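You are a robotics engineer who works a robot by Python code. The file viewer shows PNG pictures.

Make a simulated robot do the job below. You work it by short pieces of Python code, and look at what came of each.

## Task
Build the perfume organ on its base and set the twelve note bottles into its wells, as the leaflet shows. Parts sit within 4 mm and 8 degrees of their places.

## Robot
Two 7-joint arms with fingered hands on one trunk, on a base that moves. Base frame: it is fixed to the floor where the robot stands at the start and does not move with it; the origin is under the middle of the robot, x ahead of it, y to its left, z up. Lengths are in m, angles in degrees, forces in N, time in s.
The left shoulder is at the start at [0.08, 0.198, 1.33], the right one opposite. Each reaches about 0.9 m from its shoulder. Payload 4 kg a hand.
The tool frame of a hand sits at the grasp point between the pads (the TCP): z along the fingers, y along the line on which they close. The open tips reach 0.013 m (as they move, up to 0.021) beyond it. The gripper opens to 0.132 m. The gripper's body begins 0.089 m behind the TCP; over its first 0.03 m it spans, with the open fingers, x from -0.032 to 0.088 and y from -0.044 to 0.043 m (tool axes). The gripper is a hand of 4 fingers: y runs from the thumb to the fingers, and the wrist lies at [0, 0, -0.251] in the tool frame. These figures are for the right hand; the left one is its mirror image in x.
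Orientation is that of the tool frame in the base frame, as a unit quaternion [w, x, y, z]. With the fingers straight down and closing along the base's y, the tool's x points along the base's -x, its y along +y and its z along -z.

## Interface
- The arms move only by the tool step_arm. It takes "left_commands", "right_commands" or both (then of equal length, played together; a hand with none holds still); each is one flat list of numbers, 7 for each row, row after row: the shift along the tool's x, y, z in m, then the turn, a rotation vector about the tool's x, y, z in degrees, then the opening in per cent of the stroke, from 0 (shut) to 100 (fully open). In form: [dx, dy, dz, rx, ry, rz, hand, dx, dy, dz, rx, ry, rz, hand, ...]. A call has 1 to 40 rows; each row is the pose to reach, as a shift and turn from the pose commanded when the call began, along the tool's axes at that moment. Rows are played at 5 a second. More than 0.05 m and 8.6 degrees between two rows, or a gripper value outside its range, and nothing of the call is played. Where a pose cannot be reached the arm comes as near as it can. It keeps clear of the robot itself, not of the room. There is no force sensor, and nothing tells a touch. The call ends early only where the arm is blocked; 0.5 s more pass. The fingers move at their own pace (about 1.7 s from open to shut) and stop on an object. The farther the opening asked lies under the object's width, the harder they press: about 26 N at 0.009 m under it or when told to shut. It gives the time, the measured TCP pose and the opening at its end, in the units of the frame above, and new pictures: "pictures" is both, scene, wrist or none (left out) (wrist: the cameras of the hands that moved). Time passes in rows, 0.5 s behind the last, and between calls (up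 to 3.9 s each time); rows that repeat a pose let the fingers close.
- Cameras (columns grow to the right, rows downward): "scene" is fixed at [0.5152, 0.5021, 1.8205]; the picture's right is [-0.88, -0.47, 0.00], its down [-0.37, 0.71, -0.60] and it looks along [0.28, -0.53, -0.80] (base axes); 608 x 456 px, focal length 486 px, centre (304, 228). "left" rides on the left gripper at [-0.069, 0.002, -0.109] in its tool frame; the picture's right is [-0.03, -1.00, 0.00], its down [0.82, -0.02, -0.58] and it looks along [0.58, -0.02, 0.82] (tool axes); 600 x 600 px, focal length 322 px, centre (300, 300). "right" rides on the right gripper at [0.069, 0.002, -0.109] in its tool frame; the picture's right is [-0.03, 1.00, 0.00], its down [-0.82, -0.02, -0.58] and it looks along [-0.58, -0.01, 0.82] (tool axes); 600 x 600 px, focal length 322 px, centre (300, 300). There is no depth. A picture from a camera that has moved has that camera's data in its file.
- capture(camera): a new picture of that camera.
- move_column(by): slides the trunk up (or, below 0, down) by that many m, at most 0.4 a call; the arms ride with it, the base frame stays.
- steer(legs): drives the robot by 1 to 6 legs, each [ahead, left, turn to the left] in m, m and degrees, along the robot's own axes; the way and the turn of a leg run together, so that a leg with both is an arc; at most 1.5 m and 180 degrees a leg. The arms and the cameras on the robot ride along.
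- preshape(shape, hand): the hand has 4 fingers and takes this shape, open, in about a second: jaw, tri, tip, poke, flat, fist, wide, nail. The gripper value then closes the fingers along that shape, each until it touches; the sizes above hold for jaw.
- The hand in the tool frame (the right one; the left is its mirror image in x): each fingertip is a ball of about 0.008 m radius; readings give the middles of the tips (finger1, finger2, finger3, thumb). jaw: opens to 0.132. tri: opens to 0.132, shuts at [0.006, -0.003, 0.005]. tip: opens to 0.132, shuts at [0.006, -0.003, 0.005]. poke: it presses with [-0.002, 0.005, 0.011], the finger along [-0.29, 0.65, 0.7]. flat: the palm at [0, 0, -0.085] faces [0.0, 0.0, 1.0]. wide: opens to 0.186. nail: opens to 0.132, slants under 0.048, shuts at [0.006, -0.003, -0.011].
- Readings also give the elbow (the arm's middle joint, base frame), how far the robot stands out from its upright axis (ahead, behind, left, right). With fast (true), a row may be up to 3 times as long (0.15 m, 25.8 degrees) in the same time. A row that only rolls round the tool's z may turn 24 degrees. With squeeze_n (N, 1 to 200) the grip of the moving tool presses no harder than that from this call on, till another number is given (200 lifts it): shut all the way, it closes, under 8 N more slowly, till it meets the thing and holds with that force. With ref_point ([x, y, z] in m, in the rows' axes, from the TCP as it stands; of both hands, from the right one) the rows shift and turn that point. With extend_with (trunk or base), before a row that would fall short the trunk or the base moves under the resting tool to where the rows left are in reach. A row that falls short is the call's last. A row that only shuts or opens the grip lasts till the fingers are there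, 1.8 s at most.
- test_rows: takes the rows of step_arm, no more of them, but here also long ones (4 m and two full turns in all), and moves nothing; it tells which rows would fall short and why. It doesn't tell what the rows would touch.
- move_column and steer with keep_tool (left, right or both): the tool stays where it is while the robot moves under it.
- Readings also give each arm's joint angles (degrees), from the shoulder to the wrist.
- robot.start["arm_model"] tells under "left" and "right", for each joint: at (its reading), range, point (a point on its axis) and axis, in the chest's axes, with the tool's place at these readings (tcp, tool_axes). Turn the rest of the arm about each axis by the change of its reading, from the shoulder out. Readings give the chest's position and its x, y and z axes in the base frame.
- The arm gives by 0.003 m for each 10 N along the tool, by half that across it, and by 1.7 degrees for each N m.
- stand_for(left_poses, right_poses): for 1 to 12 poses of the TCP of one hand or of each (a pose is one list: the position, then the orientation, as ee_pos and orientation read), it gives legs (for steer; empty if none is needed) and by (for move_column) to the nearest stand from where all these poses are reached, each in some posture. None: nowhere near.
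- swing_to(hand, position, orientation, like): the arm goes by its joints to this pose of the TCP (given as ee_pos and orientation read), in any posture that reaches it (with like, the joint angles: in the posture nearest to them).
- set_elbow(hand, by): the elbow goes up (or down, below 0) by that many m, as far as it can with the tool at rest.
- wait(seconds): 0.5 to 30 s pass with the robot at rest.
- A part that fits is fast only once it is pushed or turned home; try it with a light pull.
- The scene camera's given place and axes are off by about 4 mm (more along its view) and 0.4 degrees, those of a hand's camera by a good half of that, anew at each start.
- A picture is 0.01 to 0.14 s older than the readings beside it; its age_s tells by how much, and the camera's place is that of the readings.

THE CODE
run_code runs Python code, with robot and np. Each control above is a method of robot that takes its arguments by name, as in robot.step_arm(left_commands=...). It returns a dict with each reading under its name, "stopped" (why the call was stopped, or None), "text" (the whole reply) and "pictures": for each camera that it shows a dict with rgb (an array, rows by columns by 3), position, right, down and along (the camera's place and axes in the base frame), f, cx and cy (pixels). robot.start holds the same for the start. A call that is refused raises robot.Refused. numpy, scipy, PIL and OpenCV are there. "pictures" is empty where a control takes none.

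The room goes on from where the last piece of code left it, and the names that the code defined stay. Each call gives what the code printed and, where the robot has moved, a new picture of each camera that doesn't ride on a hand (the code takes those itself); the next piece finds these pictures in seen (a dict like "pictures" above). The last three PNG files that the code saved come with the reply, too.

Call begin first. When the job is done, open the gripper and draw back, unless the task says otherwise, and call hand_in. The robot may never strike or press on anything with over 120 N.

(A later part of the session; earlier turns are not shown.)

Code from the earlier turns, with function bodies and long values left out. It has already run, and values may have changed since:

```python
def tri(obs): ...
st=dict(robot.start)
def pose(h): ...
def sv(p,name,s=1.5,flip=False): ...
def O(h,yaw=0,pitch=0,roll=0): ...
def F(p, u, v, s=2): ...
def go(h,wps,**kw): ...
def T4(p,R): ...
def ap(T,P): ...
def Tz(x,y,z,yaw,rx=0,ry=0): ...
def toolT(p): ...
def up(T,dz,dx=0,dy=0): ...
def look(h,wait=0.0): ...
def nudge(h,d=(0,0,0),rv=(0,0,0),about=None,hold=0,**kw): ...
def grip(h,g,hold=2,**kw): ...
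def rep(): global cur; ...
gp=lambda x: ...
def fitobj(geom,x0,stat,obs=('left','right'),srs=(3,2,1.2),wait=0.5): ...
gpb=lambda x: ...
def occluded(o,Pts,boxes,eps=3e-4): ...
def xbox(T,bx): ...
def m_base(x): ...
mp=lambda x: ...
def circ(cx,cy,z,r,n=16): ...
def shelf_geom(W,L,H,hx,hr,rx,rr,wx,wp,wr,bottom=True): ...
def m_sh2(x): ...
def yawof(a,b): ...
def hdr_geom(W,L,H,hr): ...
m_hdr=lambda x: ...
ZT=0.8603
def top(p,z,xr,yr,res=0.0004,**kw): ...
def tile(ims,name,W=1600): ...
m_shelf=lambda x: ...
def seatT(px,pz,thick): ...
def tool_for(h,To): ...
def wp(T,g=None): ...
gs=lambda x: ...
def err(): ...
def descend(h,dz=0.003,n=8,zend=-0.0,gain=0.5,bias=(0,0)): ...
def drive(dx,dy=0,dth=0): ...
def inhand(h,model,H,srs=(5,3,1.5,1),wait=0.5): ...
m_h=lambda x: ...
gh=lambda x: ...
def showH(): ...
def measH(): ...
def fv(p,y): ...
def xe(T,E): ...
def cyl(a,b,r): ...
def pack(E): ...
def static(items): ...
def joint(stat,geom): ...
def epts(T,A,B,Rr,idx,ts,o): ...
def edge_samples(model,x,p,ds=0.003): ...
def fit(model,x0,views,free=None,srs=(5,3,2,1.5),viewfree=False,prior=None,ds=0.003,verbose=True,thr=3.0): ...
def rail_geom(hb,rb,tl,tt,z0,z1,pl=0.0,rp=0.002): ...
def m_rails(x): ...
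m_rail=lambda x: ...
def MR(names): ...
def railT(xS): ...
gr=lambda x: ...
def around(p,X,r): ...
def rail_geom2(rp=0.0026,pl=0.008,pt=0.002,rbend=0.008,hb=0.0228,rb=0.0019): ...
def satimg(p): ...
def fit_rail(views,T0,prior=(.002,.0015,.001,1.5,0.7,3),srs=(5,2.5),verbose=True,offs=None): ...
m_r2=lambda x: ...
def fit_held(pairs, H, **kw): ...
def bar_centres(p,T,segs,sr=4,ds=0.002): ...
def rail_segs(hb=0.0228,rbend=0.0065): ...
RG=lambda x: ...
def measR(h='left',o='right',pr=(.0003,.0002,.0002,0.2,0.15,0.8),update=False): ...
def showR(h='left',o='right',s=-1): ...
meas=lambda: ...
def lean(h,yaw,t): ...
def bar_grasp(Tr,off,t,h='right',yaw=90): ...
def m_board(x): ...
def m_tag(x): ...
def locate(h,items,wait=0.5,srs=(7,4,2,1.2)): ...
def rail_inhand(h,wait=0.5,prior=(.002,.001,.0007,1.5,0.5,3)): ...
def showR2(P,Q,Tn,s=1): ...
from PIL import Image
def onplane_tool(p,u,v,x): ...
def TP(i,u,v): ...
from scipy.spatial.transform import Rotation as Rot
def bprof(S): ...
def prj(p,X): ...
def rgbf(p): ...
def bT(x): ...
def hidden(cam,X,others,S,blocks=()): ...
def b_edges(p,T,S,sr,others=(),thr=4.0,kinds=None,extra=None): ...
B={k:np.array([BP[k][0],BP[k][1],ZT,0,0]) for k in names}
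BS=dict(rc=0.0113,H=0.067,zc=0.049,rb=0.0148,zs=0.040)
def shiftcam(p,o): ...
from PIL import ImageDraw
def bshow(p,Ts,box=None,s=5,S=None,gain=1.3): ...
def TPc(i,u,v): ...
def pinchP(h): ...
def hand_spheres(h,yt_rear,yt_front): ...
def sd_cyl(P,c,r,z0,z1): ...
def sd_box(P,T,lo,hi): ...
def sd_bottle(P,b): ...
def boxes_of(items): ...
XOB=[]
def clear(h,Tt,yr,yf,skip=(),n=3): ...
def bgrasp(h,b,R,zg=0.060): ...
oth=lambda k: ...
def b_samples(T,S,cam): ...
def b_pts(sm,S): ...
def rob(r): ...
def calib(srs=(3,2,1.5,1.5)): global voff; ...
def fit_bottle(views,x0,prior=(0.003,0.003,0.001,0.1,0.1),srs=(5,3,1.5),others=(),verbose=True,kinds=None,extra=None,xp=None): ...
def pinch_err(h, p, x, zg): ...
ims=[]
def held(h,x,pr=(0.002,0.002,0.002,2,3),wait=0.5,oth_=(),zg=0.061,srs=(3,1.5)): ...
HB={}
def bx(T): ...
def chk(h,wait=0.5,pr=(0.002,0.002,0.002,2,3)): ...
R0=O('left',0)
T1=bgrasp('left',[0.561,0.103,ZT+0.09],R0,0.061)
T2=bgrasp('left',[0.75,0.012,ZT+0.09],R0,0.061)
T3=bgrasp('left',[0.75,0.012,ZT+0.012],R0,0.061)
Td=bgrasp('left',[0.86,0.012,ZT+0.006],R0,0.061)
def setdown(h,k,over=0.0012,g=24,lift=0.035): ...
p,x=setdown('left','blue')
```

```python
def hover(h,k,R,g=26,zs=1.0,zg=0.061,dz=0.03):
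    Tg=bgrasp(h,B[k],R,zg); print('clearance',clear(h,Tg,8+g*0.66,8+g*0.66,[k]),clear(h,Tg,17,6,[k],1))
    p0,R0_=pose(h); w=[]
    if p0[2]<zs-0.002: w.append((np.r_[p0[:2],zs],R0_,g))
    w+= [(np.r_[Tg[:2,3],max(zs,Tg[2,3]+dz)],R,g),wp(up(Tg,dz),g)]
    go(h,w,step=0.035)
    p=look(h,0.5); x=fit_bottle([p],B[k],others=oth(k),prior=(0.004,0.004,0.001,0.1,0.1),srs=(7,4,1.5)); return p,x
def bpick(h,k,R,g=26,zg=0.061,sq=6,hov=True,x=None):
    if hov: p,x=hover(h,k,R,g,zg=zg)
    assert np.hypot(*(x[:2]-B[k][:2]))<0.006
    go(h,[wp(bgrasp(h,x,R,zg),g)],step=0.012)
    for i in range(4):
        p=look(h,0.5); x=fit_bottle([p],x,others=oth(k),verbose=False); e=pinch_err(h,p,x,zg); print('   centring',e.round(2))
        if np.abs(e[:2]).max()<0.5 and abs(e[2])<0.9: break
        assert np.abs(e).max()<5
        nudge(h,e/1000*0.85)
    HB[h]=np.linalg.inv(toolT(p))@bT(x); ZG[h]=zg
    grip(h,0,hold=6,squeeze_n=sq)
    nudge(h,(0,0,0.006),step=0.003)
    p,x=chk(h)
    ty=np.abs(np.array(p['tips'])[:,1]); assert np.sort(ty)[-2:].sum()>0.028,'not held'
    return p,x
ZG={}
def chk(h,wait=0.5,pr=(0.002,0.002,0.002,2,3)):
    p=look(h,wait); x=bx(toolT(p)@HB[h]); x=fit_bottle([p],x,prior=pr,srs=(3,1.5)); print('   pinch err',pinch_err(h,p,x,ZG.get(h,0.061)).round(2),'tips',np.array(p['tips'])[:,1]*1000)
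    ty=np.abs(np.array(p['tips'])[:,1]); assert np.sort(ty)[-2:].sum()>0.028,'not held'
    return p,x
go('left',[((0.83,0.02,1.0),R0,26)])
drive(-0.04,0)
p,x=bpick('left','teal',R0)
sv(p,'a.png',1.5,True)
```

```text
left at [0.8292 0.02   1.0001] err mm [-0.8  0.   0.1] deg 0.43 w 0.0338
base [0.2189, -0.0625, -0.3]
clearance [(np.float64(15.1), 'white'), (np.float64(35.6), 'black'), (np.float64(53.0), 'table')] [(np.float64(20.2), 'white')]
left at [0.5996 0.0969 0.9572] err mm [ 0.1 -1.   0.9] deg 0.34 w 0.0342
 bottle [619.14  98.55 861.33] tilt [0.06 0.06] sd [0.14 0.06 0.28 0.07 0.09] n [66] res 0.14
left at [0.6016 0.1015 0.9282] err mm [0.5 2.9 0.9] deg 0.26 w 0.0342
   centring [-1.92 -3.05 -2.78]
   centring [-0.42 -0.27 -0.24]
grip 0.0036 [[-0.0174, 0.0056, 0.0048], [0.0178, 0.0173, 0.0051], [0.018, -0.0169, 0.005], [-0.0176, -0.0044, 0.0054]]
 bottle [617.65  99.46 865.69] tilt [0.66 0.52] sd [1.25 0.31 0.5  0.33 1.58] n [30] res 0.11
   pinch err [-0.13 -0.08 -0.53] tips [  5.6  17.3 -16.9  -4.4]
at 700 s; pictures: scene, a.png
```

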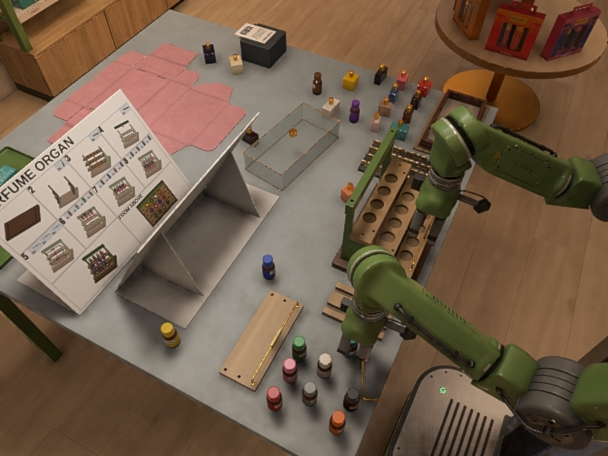

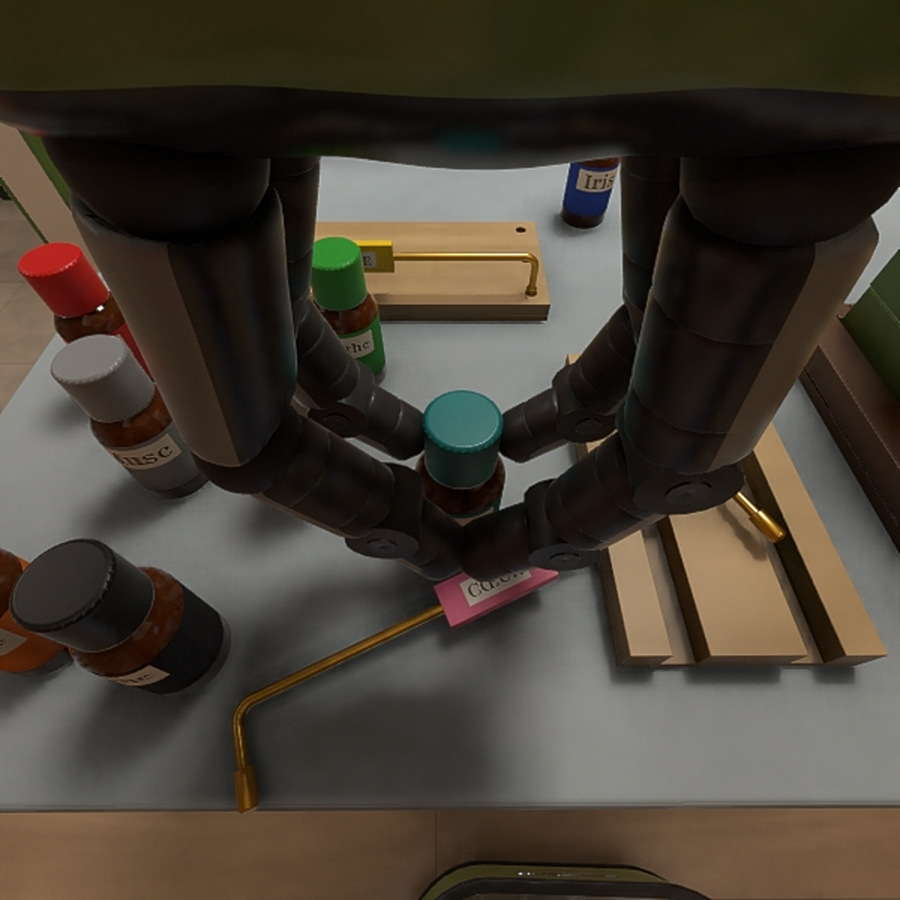

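```python
def bto(h,b,R): return bgrasp(h,b,R,ZG[h])
go('left',[wp(bto('left',[0.62,0.098,ZT+0.05],R0),0),wp(bto('left',[0.745,0.014,ZT+0.05],R0),0),wp(bto('left',[0.745,0.014,ZT+0.007],R0),0)],step=0.02)
p,x=chk('left')
p,x=setdown('left','teal')
VR=[]
for pos,yaw in [((0.61,0.09,0.98),0),((0.60,0.075,0.975),-35),((0.59,0.08,0.975),-68)]:
    go('left',[(pos,O('left',yaw),60)],step=0.035); VR.append(look('left',0.5))
tile([Image.fromarray(p['rgb'][::-1,::-1]) for p in VR],'a.png')
```

```text
left at [0.7282 0.0133 0.9316] err mm [ 1.2 -0.7 -1.7] deg 0.50 w 0.0036
 bottle [745.72  14.63 865.52] tilt [ 0.41 -0.25] sd [1.24 0.34 0.56 0.34 1.59] n [31] res 0.11
   pinch err [-0.28 -0.02 -0.48] tips [  5.6  17.3 -16.9  -4.4]
grip 0.0313 [[-0.018, 0.023, 0.0045], [0.0184, 0.0245, 0.0053], [0.0186, -0.0239, 0.0053], [-0.0184, -0.0239, 0.0052]]
 bottle [747.08  15.98 860.89] tilt [0.01 0.06] sd [0.12 0.06 0.19 0.07 0.09] n [65] res 0.16
   released; pinch err [-0.28  1.26  0.56]
 bottle [745.61  14.44 861.46] tilt [0.1  0.06] sd [0.14 0.06 0.29 0.07 0.09] n [66] res 0.13
left at [0.6095 0.0882 0.98  ] err mm [-0.5 -1.8  0. ] deg 0.28 w 0.0785
left at [0.5993 0.0754 0.9749] err mm [-0.7  0.4 -0.1] deg 0.12 w 0.0785
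left at [0.5906 0.0811 0.9744] err mm [ 0.6  1.1 -0.6] deg 0.14 w 0.0785
at 715 s; pictures: scene, a.png
```

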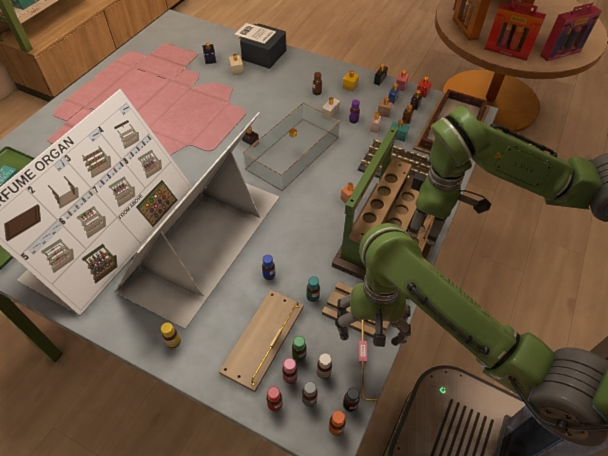

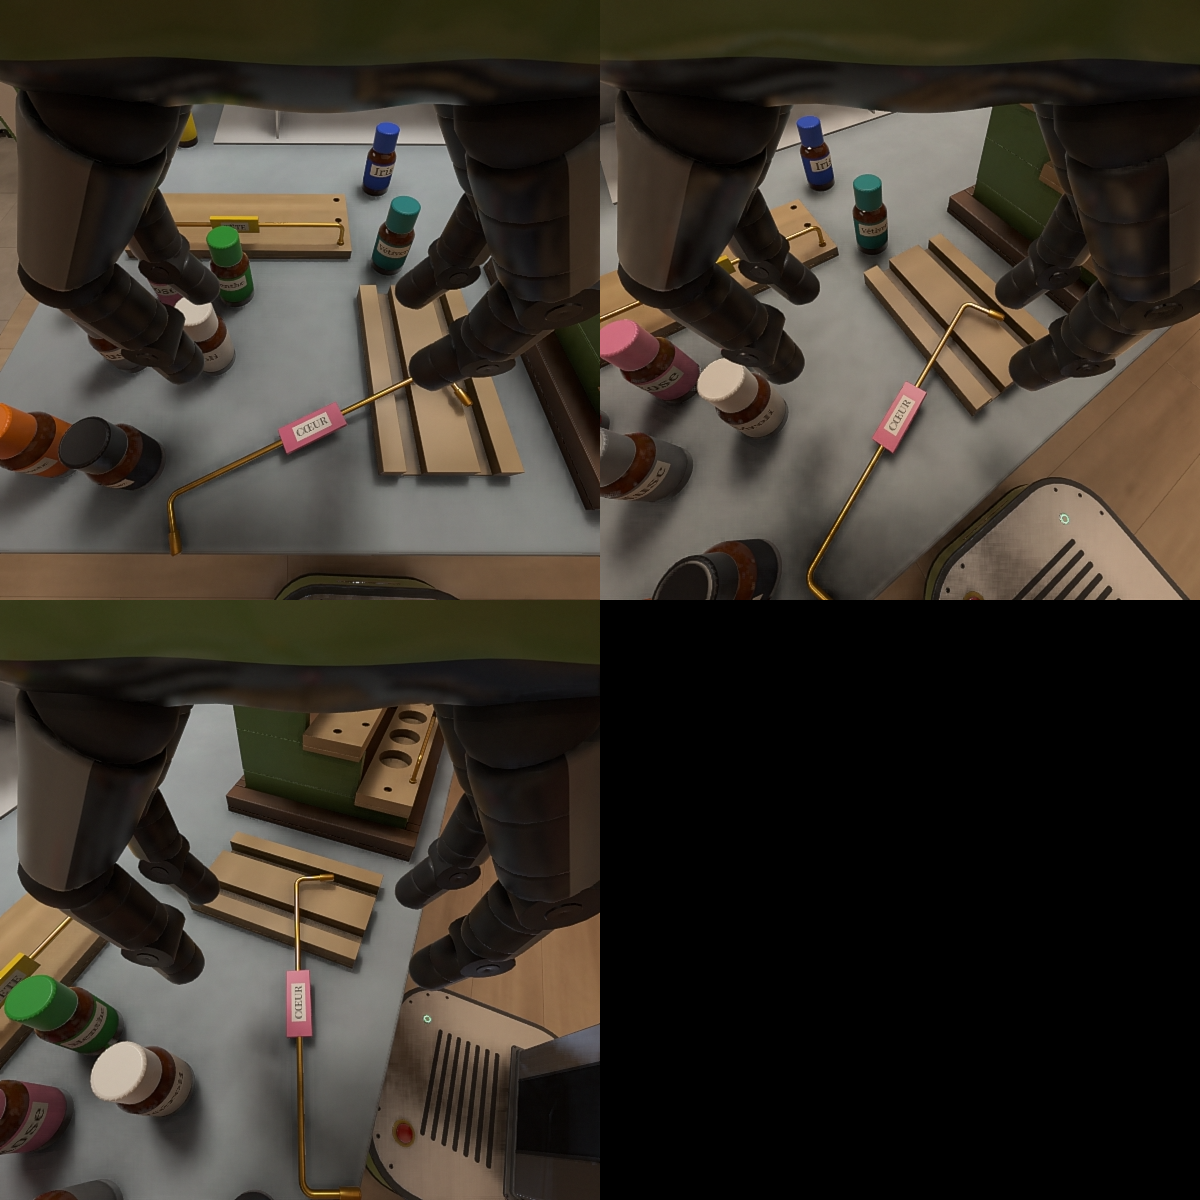

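```python
def TQ(i,u,v): return F(VR[i],u-(i%2)*600,v-(i//2)*600,1)
cs=[tri([TQ(0,336,403),TQ(1,905,382),TQ(2,287,971)]),tri([TQ(0,346,424),TQ(1,925,392),TQ(2,310,971)]),tri([TQ(0,285,452),TQ(1,894,452),TQ(2,312,1036)]),tri([TQ(0,277,428),TQ(1,873,440),TQ(2,286,1036)])]
for c in cs: print(c)
cs=np.array([c[0] for c in cs])
ez=(cs[0]+cs[3]-cs[1]-cs[2]); ey=(cs[2]+cs[3]-cs[0]-cs[1]); ey/=np.linalg.norm(ey); ez-=ey*(ez@ey); ez/=np.linalg.norm(ez); ex=np.cross(ey,ez); print(ex,ey,ez)
T0=np.eye(4); T0[:3,:3]=np.stack([ex,ey,ez],1); T0[:3,3]=cs.mean(0)-0.0226*ez-0.0022*ex*np.sign(ex[2])
out=fit_rail(VR,T0,prior=(0.002,0.002,0.002,4,4,4)); print(out)
```

```text
(array([0.6066, 0.071 , 0.8804]), [array([0.2, 1. ]), array([-0.8,  0.1]), array([-0.3, -0.8])])
(array([0.5926, 0.0656, 0.8837]), [array([-0. ,  0.8]), array([-0.3, -1.1]), array([0.1, 0.3])])
(array([0.5756, 0.102 , 0.8814]), [array([-1.2, -0.1]), array([ 2. , -0.4]), array([-0.9,  0.3])])
(array([0.5896, 0.108 , 0.8781]), [array([-0.9, -0.6]), array([1.9, 1.5]), array([-1.5, -0.9])])
[-0.1712 -0.1419 -0.975 ] [-0.4206  0.9054 -0.0579] [ 0.8909  0.4002 -0.2147]
rail fit n [87, 97, 93] med 0.21 dz [3.9878 0.1742 1.5289] [-3.5233  1.0343 -3.3089] sd [0.2164 0.2208 0.0736] [0.2711 0.0922 0.8756]
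[[-0.0934 -0.4141  0.9054  0.5708]
 [-0.1738  0.9022  0.3947  0.0776]
 [-0.9803 -0.1205 -0.1562  0.8779]
 [ 0.      0.      0.      1.    ]]
at 715 s; pictures: none, as the robot has not moved
```

```python
TL=fit_rail(VR,out,prior=(0.003,0.003,0.003,5,5,5)); print(TL)
def rail_lines(T):
    L=[]
    _,e,_=m_tag(np.zeros(6))
    for a,b in e: L.append(ap(T,np.array([a,b])))
    for a,b in [((0,-.09,.0228),(0,.09,.0228)),((0,-.096,.017),(0,-.096,-.007)),((0,.096,.017),(0,.096,-.007))]: L.append(ap(T,np.array([a,b])))
    return L
def lshow(p,L,s=3,m=15,gain=1.2,box=None):
    uv=np.vstack([prj(p,l) for l in L])
    if box is None: box=[int(max(0,uv[:,0].min()-m)),int(max(0,uv[:,1].min()-m)),int(min(600,uv[:,0].max()+m)),int(min(600,uv[:,1].max()+m))]
    im=Image.fromarray(np.clip(p['rgb']*gain,0,255).astype(np.uint8)).crop(box); im=im.resize((im.width*s,im.height*s),Image.BICUBIC); d=ImageDraw.Draw(im)
    for l in L: d.line([tuple(q) for q in (prj(p,l)-box[:2])*s],fill=(0,255,255),width=1)
    return im.rotate(180)
ims=[lshow(p,rail_lines(TL)) for p in VR]
W=Image.new('RGB',(sum(i.width for i in ims),max(i.height for i in ims))); u=0
for i in ims: W.paste(i,(u,0)); u+=i.width
W.resize((1650,int(W.height*1650/W.width))).save('a.png')
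print(ap(TL,np.array([[0,0,.0226],[0,.096,-.007],[0,.093,.021],[0,-.096,-.007],[0,-.093,.021],[0,-0.045,0.0228]])))
```

```text
rail fit n [88, 102, 95] med 0.21 dz [-0.0725 -0.882  -0.0095] [ 0.259  -0.0273 -4.8834] sd [0.1983 0.2036 0.0597] [0.2496 0.0698 0.7429]
[[-0.0178 -0.4141  0.9101  0.5711]
 [-0.1355  0.9028  0.4081  0.0765]
 [-0.9906 -0.1161 -0.0722  0.876 ]
 [ 0.      0.      0.      1.    ]]
[[ 0.5916  0.0857  0.8744]
 [ 0.525   0.1603  0.8654]
 [ 0.5517  0.169   0.8637]
 [ 0.6045 -0.013   0.8876]
 [ 0.6287  0.0011  0.8853]
 [ 0.6105  0.0452  0.8796]]
at 715 s; pictures: a.png
```

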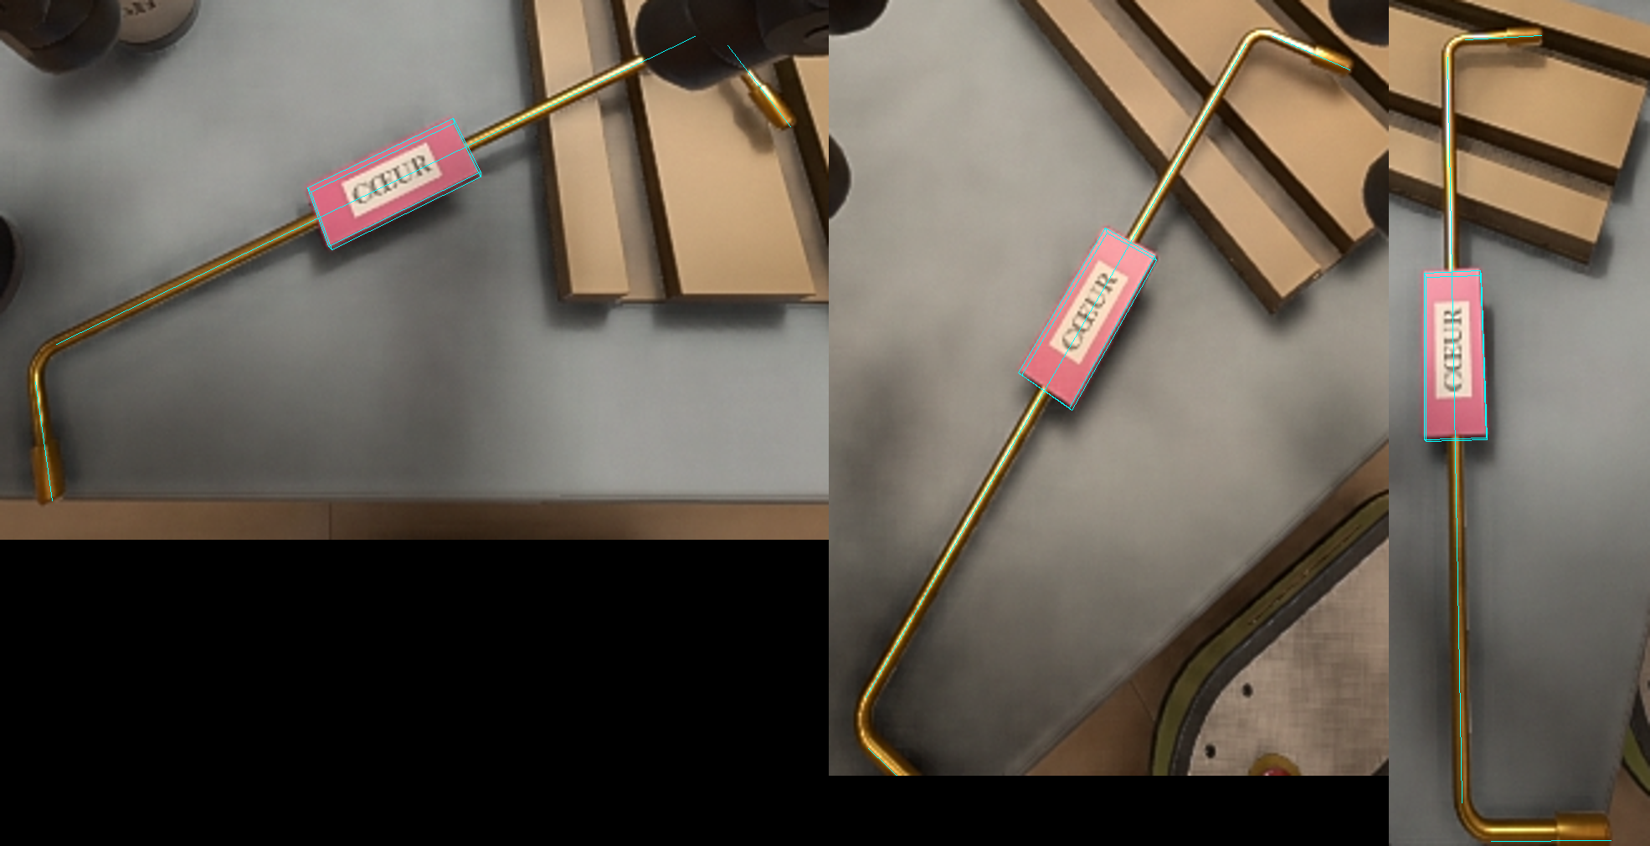

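```python
c=np.array([0.5916,0.0857,0.8740]); ey=TL[:3,1].copy(); ez=np.cross([0,0,1.],ey); ez/=np.linalg.norm(ez); ez*=np.sign(ez@TL[:3,2]); ez=ez+np.array([0,0,-0.035]); ez-=ey*(ez@ey); ez/=np.linalg.norm(ez)
tx=-ey; ty=-ez; tz=np.cross(tx,ty); print(tz,O('left',-66).as_matrix().round(2))
Rg=Rot.from_matrix(np.stack([tx,ty,tz],1)); print(Rg.as_matrix().round(2))
Tgr=T4(c-tz*(0.005-0.0007),Rg)
XOB.append(('holder',Tz(0.6395,0.0025,0.877,0),np.array([-0.0725,-0.0435,-0.017]),np.array([0.0725,0.0435,0])))
print(clear('left',Tgr,21,21,n=4))
go('left',[wp(up(Tgr,0.06),20),wp(up(Tgr,0.02),20)],step=0.02,hold=3)
p=look('left',0.5)
TL2=fit_rail([p],TL,prior=(0.001,0.001,0.001,0.5,0.3,0.5)); print(ap(np.linalg.inv(toolT(p))@TL2,np.array([[0,0,.0226],[0,-.018,.0226],[0,.018,.0226]]))*1000)
lshow(p,rail_lines(TL2),s=3,box=[150,100,450,500]).save('a.png')
```

```text
[ 0.0168 -0.1199 -0.9926] [[ 0.41 -0.91  0.  ]
 [-0.91 -0.41 -0.  ]
 [ 0.    0.   -1.  ]]
[[ 0.41 -0.91  0.02]
 [-0.9  -0.41 -0.12]
 [ 0.12  0.03 -0.99]]
[(np.float64(2.2), 'table'), (np.float64(5.8), 'holder'), (np.float64(14.9), 'white'), (np.float64(31.8), 'black')]
left at [0.5897 0.0857 0.8985] err mm [-1.8 -0.5  0.2] deg 0.31 w 0.0253
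rail fit n [88] med 0.20 dz [-0.1503 -0.1834  1.0669] [-0.0416 -0.2538 -0.2438] sd [0.7627 0.8451 0.0488] [0.4205 0.0371 0.4028]
[[ -0.9479  -1.9778  25.2484]
 [ 17.052   -1.9458  25.3025]
 [-18.9478  -2.0098  25.1943]]
at 718 s; pictures: scene, a.png
```

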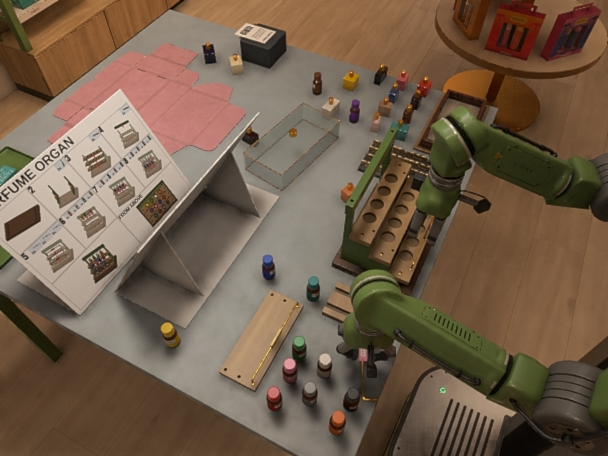

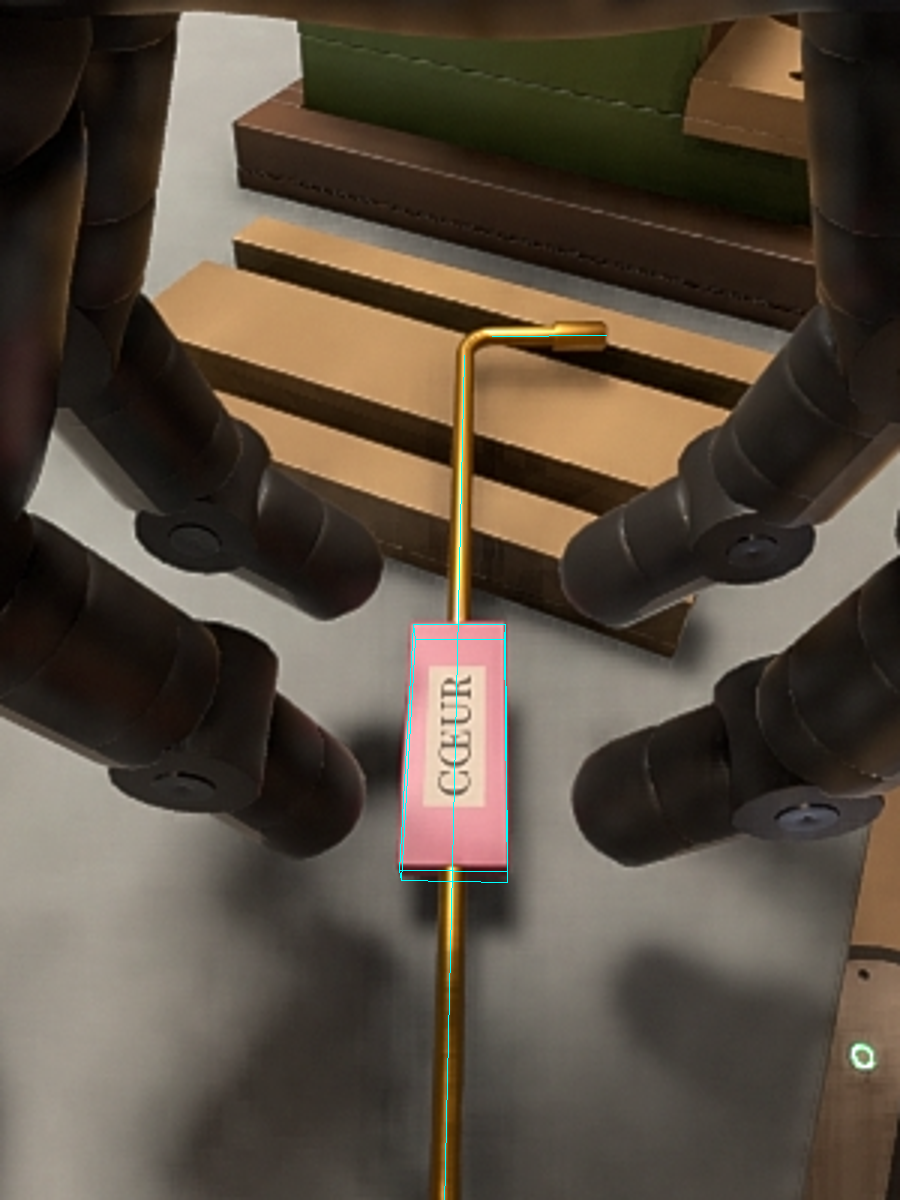

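```python
def tag_in_tool(p,T): return ap(np.linalg.inv(toolT(p))@T,np.array([[0,0,.0226]]))[0]
Tn=TL2
for i in range(4):
    e=tag_in_tool(p,Tn)-[0,0,0.0046]; print('err tool mm',(e*1000).round(2))
    if i and np.abs(e).max()<0.0006: break
    nudge('left',toolT(p)[:3,:3]@e*(0.9 if i==0 else 0.9),step=0.008)
    p=look('left',0.5); Tn=fit_rail([p],TL2,prior=(0.0007,0.001,0.001,0.5,0.3,0.5),verbose=False)
ims=[lshow(p,rail_lines(Tn),s=3,box=[200,150,400,450])]
HR=np.linalg.inv(toolT(p))@Tn
grip('left',0,hold=6,squeeze_n=7)
p=look('left',0.5); ims.append(lshow(p,rail_lines(toolT(p)@HR),s=3,box=[200,150,400,450]))
nudge('left',(0,0,0.007),step=0.003)
p=look('left',2); ims.append(lshow(p,rail_lines(toolT(p)@HR),s=3,box=[200,150,400,450])); print(p['tips'])
W=Image.new('RGB',(1800,900))
for i,im in enumerate(ims): W.paste(im,(600*i,0))
W.resize((1650,825)).save('a.png')
```

```text
err tool mm [-0.95 -1.98 20.65]
err tool mm [-0.14  0.51  1.52]
err tool mm [-1.11 -0.62 -0.42]
err tool mm [ 1.16 -0.08  0.14]
grip 0.0102 [[-0.018, 0.0149, 0.0043], [0.0189, 0.0143, 0.0056], [0.0175, -0.0139, 0.0051], [-0.0181, -0.0124, 0.0056]]
[[-0.018, 0.0149, 0.0043], [0.0189, 0.0143, 0.0056], [0.0175, -0.0139, 0.0051], [-0.0181, -0.0124, 0.0056]]
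at 728 s; pictures: scene, a.png
```

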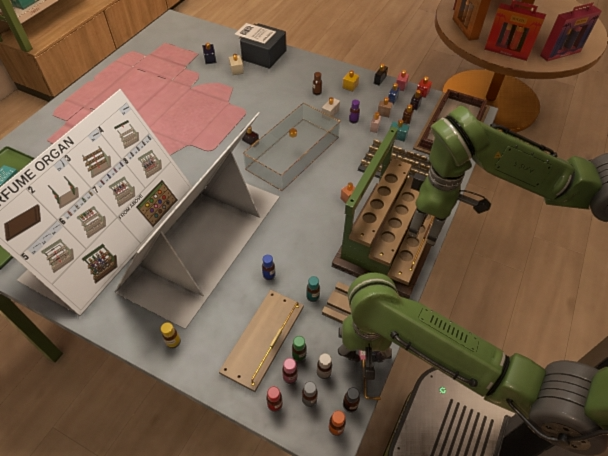

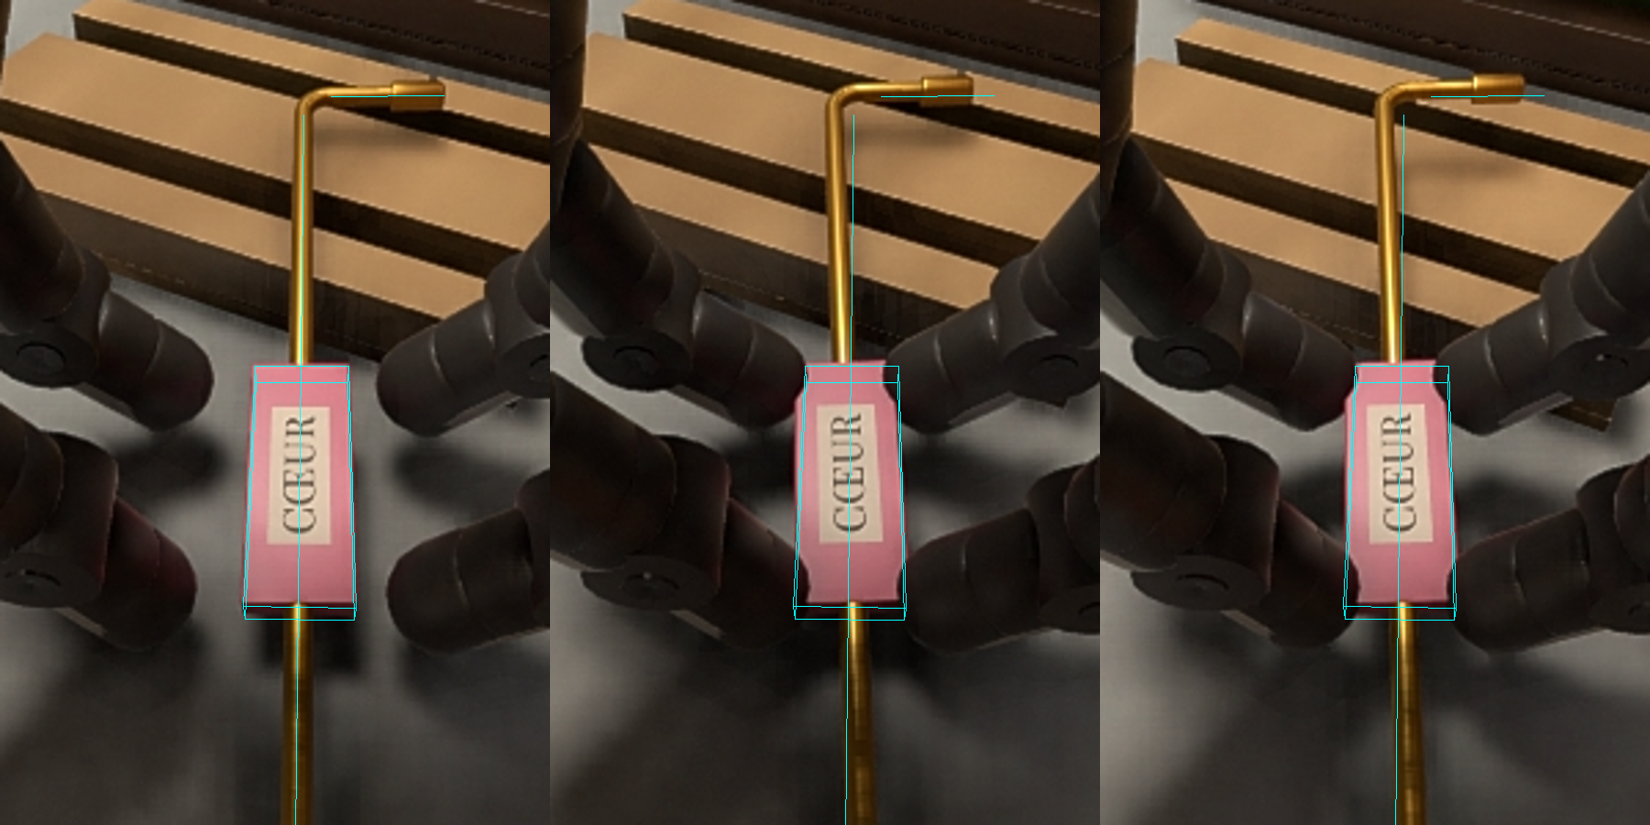

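```python
def rchk(h='left',wait=0.5,pr=(0.0007,0.001,0.001,1,1.5,2)):
    global HR
    p=look(h,wait); ty=np.abs(np.array(p['tips'])[:,1]); 
    Tn=fit_rail([p],toolT(p)@HR,prior=pr,verbose=False); H=np.linalg.inv(toolT(p))@Tn
    print('tips',(ty*1000).round(1),'tag in tool',(tag_in_tool(p,Tn)*1000).round(2),'axis',H[:3,1].round(3),'up',H[:3,2].round(3))
    return p,Tn,H
p,Tn,H=rchk(pr=(0.0007,0.001,0.001,1,3,3)); HR=H
go('left',[((0.595,0.083,0.899),O('left',-62),0)],step=0.01,rstep=3); p,Tn,H=rchk()
assert st['left_grip_width']>0.008
go('left',[((0.625,0.07,0.90),O('left',-25),0)],step=0.012,rstep=5); p,Tn,H=rchk()
assert st['left_grip_width']>0.008
go('left',[((0.625,0.07,0.95),O('left',-25),0)],step=0.012,rstep=5); p,Tn,H=rchk()
assert st['left_grip_width']>0.008
go('left',[((0.803,0.016,0.95),O('left',0),0)],step=0.015,rstep=5); p,Tn,H=rchk()
lshow(p,rail_lines(Tn),s=2,box=[100,60,500,600]).save('a.png')
```

```text
tips [14.9 14.3 13.9 12.4] tag in tool [-0.4   0.6   5.58] axis [-0.999  0.04  -0.014] up [-0.041 -0.994  0.098]
left at [0.5954 0.0832 0.9006] err mm [0.4 0.2 1.6] deg 0.31 w 0.0103
tips [14.9 14.3 13.9 12.4] tag in tool [-0.29  0.56  5.55] axis [-0.999  0.039 -0.015] up [-0.041 -0.994  0.104]
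left at [0.6258 0.0693 0.899 ] err mm [ 0.8 -0.7 -1. ] deg 0.37 w 0.0103
tips [14.9 14.3 13.9 12.4] tag in tool [0.07 0.61 5.46] axis [-0.999  0.042  0.001] up [-0.042 -0.999  0.031]
left at [0.6236 0.0701 0.9489] err mm [-1.4  0.1 -1.1] deg 0.26 w 0.0103
tips [14.9 14.3 13.9 12.4] tag in tool [0.07 0.6  5.46] axis [-0.999  0.042  0.   ] up [-0.042 -0.999  0.033]
left at [0.8029 0.0151 0.9508] err mm [-0.1 -0.9  0.8] deg 0.41 w 0.0103
tips [14.9 14.3 13.9 12.4] tag in tool [0.05 0.51 5.48] axis [-0.999  0.04  -0.002] up [-0.041 -0.999  0.036]
at 738 s; pictures: scene, a.png
```

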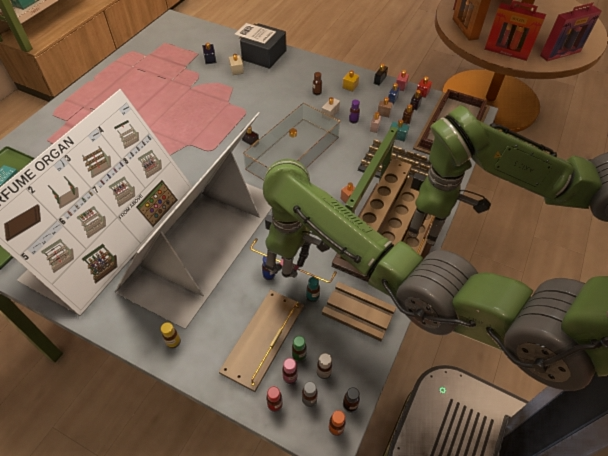

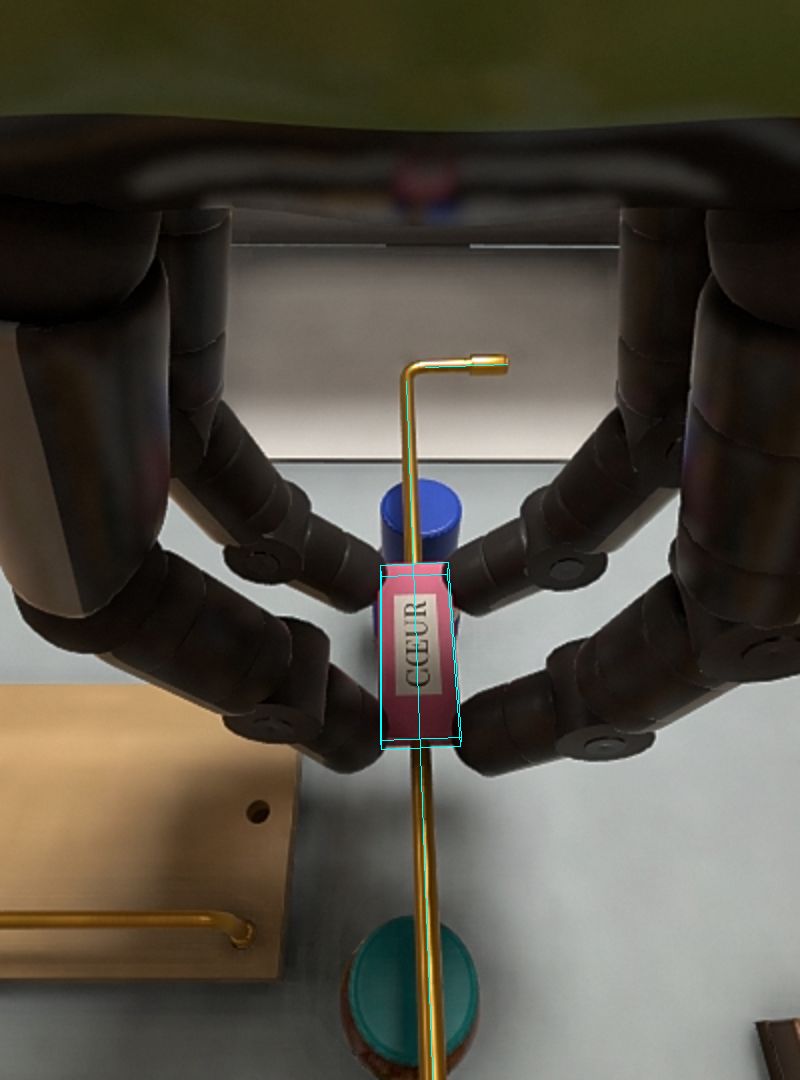

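```python
HR=H
def barrel(p,Tn):
    out=[]
    for k in('teal','blue'):
        x=fit_bottle([p],B[k],prior=(0.001,0.002,0.0007,0.1,0.1),srs=(4,2),verbose=False,kinds=('top','cs','cb'))
        a=ap(Tn,np.array([[0,0,.0228]]))[0]; d=Tn[:3,1]; t=(x[0]-a[0])/d[0]; q=a+t*d
        out.append([t*1000,(q[1]-x[1])*1000,(q[2]-0.002-x[2]-BS['H'])*1000])
    print('bar over caps (along, side, gap):',np.round(out,1).tolist()); return np.array(out)
o=barrel(p,Tn)
nudge('left',(0,0,-0.008),rv=(0,0,-2.4),step=0.004)
p,Tn,H=rchk(); o=barrel(p,Tn)
nudge('left',(0,(1.5-o[:,1].mean())/1000,-(o[:,2].min()-1.0)/1000),step=0.003)
p,Tn,H=rchk(); o=barrel(p,Tn)
lshow(p,rail_lines(Tn),s=2,box=[100,0,500,500]).save('a.png')
```

```text
bar over caps (along, side, gap): [[58.7, -1.8, 15.4], [-57.8, 3.7, 15.9]]
tips [14.9 14.3 13.9 12.4] tag in tool [0.21 0.52 5.45] axis [-0.999  0.041 -0.002] up [-0.041 -0.999  0.024]
bar over caps (along, side, gap): [[59.2, 0.6, 7.1], [-57.2, 1.7, 7.1]]
tips [14.9 14.3 13.9 12.4] tag in tool [0.21 0.54 5.46] axis [-0.999  0.041 -0.002] up [-0.041 -0.999  0.026]
bar over caps (along, side, gap): [[57.5, 3.9, 0.7], [-57.2, 2.3, 1.4]]
at 740 s; pictures: scene, a.png
```

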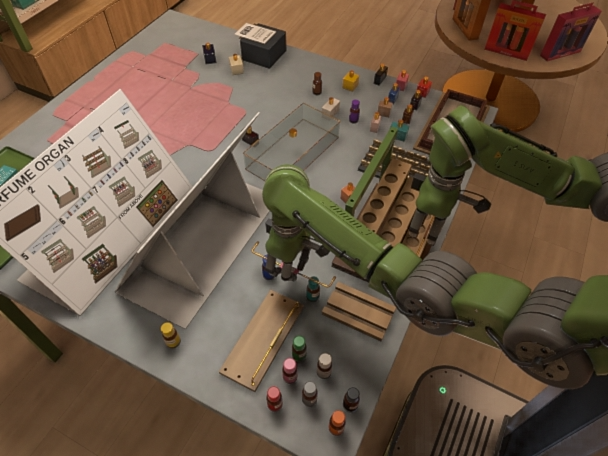

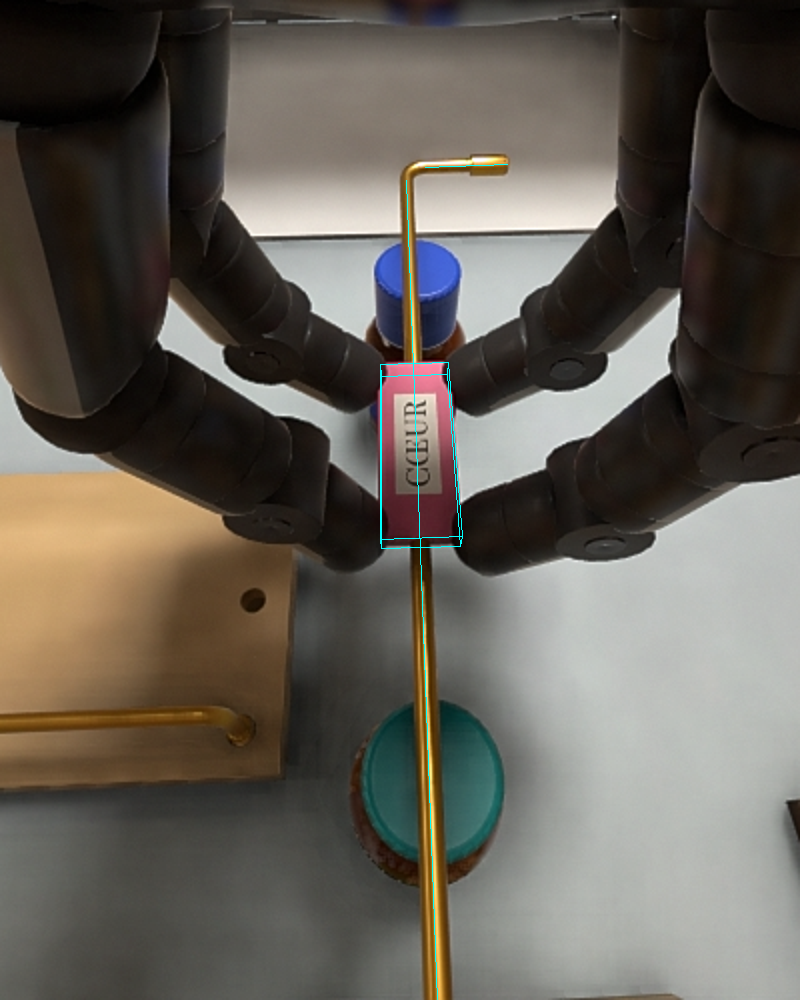

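```python
nudge('left',(0,-0.0005,-0.001))
p,Tn,H=rchk(); o=barrel(p,Tn)
grip('left',14,hold=5)
ims=[]
for w in (0.5,1.0,3):
    p=look('left',w); ims.append(Image.fromarray(p['rgb'][::-1,::-1]).crop((200,100,420,580)).resize((550,1200),Image.BICUBIC))
W=Image.new('RGB',(1650,1200))
for i,im in enumerate(ims): W.paste(im,(550*i,0))
W.save('a.png')
```

```text
tips [14.9 14.3 13.9 12.4] tag in tool [0.23 0.48 5.46] axis [-0.999  0.04   0.001] up [-0.04  -0.999  0.008]
bar over caps (along, side, gap): [[59.4, 0.7, 0.9], [-56.7, 1.9, 1.2]]
grip 0.0189 [[-0.0179, 0.0175, 0.0049], [0.018, 0.0169, 0.0062], [0.0179, -0.017, 0.0049], [-0.0177, -0.017, 0.005]]
at 748 s; pictures: scene, a.png
```

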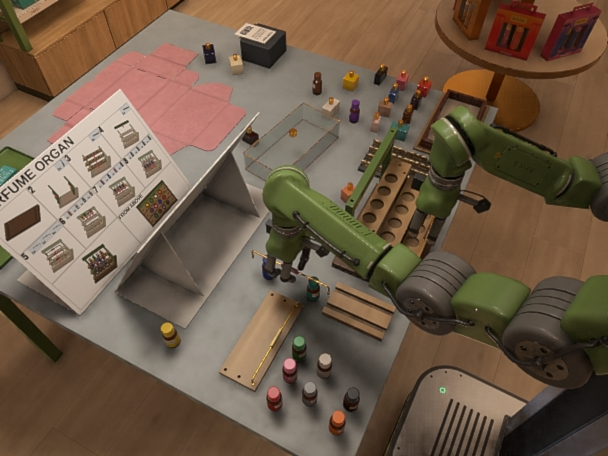

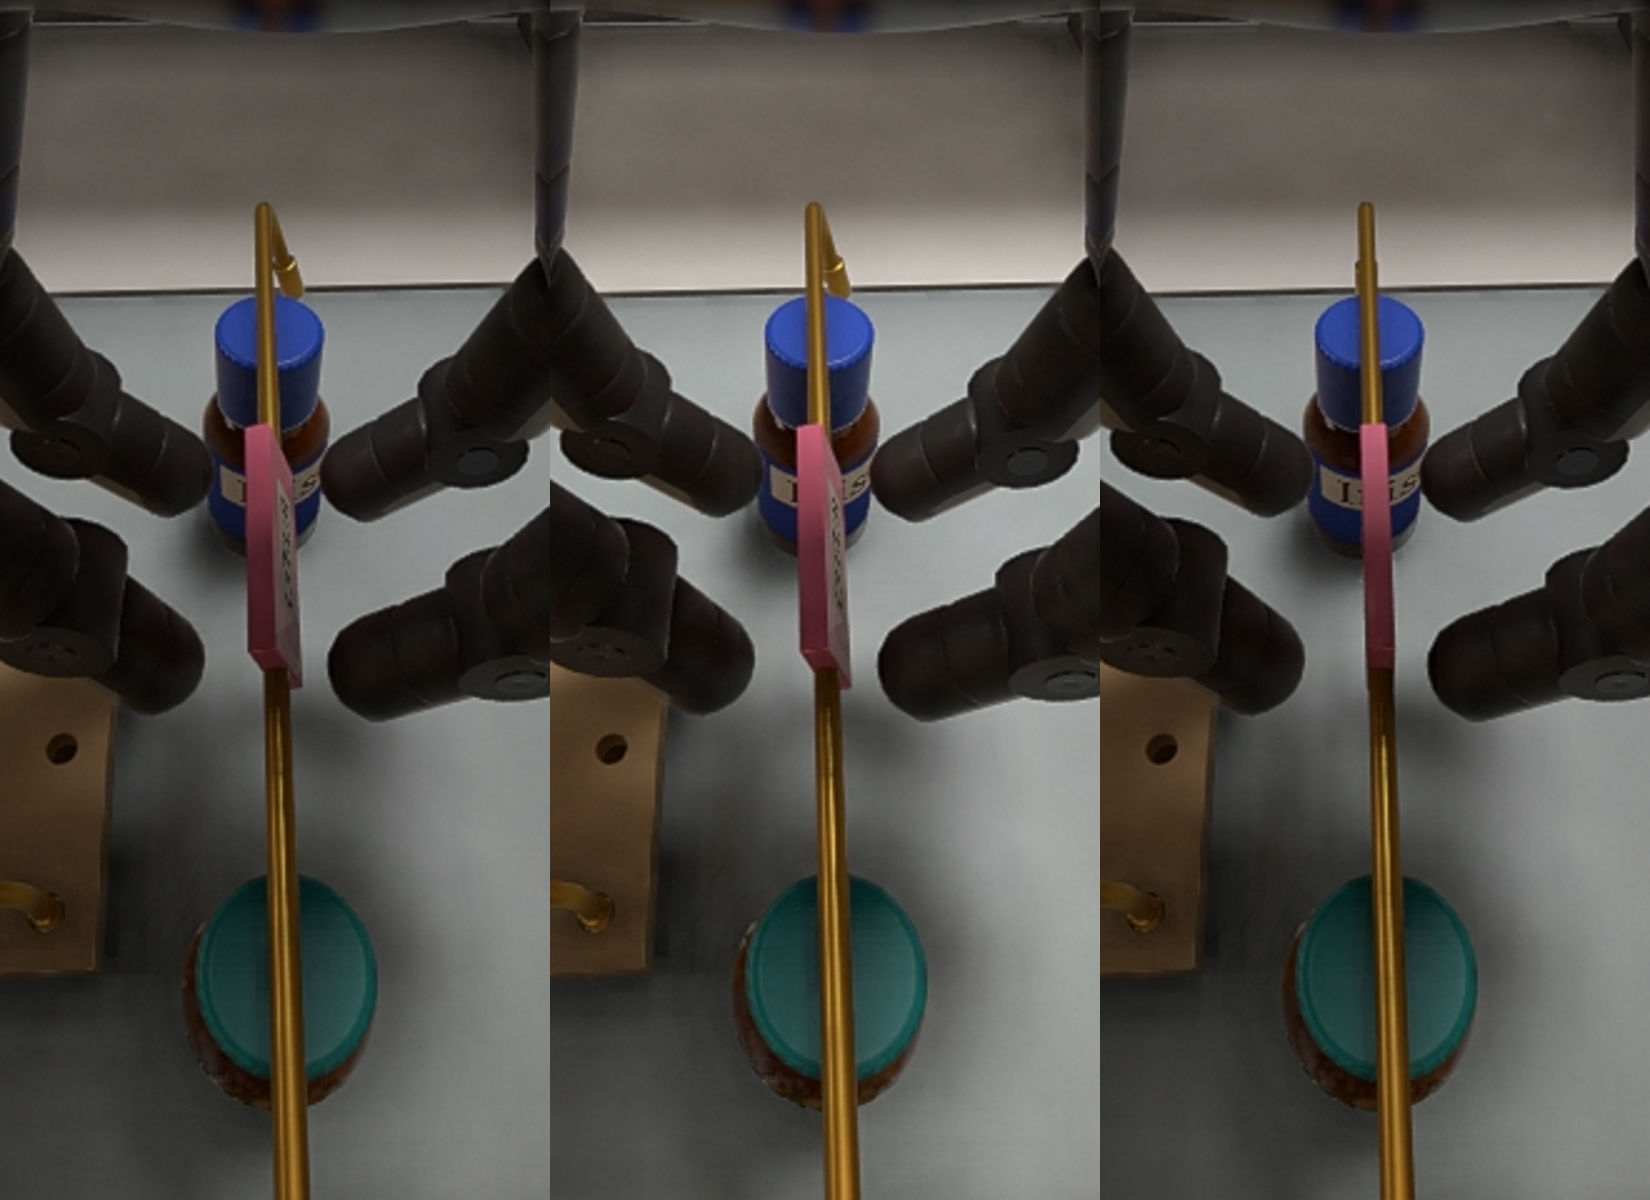

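```python
p=look('left',15)
Tt=toolT(p); c=ap(Tt,np.array([[0,0.0005,0.0065]]))[0]; ey=Tn[:3,1].copy(); ey[2]=0; ey/=np.linalg.norm(ey); ez=np.array([0,0,1.]); 
Tv=np.eye(4); Tv[:3,:3]=np.stack([np.cross(ey,ez),ey,ez],1); Tv[:3,3]=c-0.0228*ez
Tv=fit_rail([p],Tv,prior=(0.002,0.001,0.0007,0.3,1.5,2))
for i in range(4):
    Hh=np.linalg.inv(toolT(p))@Tv
    e=ap(Hh,np.array([[0,0,.0302]]))[0]-[0,0,0.0012]; yw=np.degrees(np.arctan2(Hh[1,1]*np.sign(Hh[0,1]),abs(Hh[0,1]))); print('tag top err',(e*1000).round(2),'yaw',yw.round(2),'up',Hh[:3,2].round(3))
    if np.abs(e).max()<0.0007 and abs(yw)<1.2: break
    nudge('left',toolT(p)[:3,:3]@e*0.9,rv=(0,0,-yw*0.9),step=0.003)
    p=look('left',0.5); Tv=fit_rail([p],Tv,prior=(0.002,0.001,0.0007,0.3,1.0,1),verbose=False)
ims=[lshow(p,rail_lines(Tv),s=3,box=[200,50,400,500])]
HR=np.linalg.inv(toolT(p))@Tv
grip('left',0,hold=6,squeeze_n=12)
p=look('left',0.5); ims.append(lshow(p,rail_lines(toolT(p)@HR),s=3,box=[200,50,400,500]))
W=Image.new('RGB',(1200,1350))
for i,im in enumerate(ims): W.paste(im,(600*i,0))
W.save('a.png')
```

```text
rail fit n [64] med 0.06 dz [-0.916  -0.0479  0.0394] [-0.4444 -0.8152 -0.1381] sd [0.0889 0.9951 0.6967] [0.0817 1.3756 1.9832]
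tag top err [ 0.01  1.45 -2.14] yaw -1.82 up [-0.015  0.005 -1.   ]
tag top err [-0.42  0.72 -0.38] yaw -0.5 up [-0.017  0.004 -1.   ]
tag top err [-0.08 -0.6  -0.74] yaw 0.14 up [-0.019  0.003 -1.   ]
tag top err [-0.07 -0.07 -0.34] yaw 0.02 up [-0.018  0.003 -1.   ]
grip 0.0005 [[-0.0181, 0.0068, 0.0038], [0.0181, 0.0074, 0.0052], [0.0178, -0.0081, 0.0058], [-0.0184, -0.0072, 0.0054]]
at 769 s; pictures: scene, a.png
```

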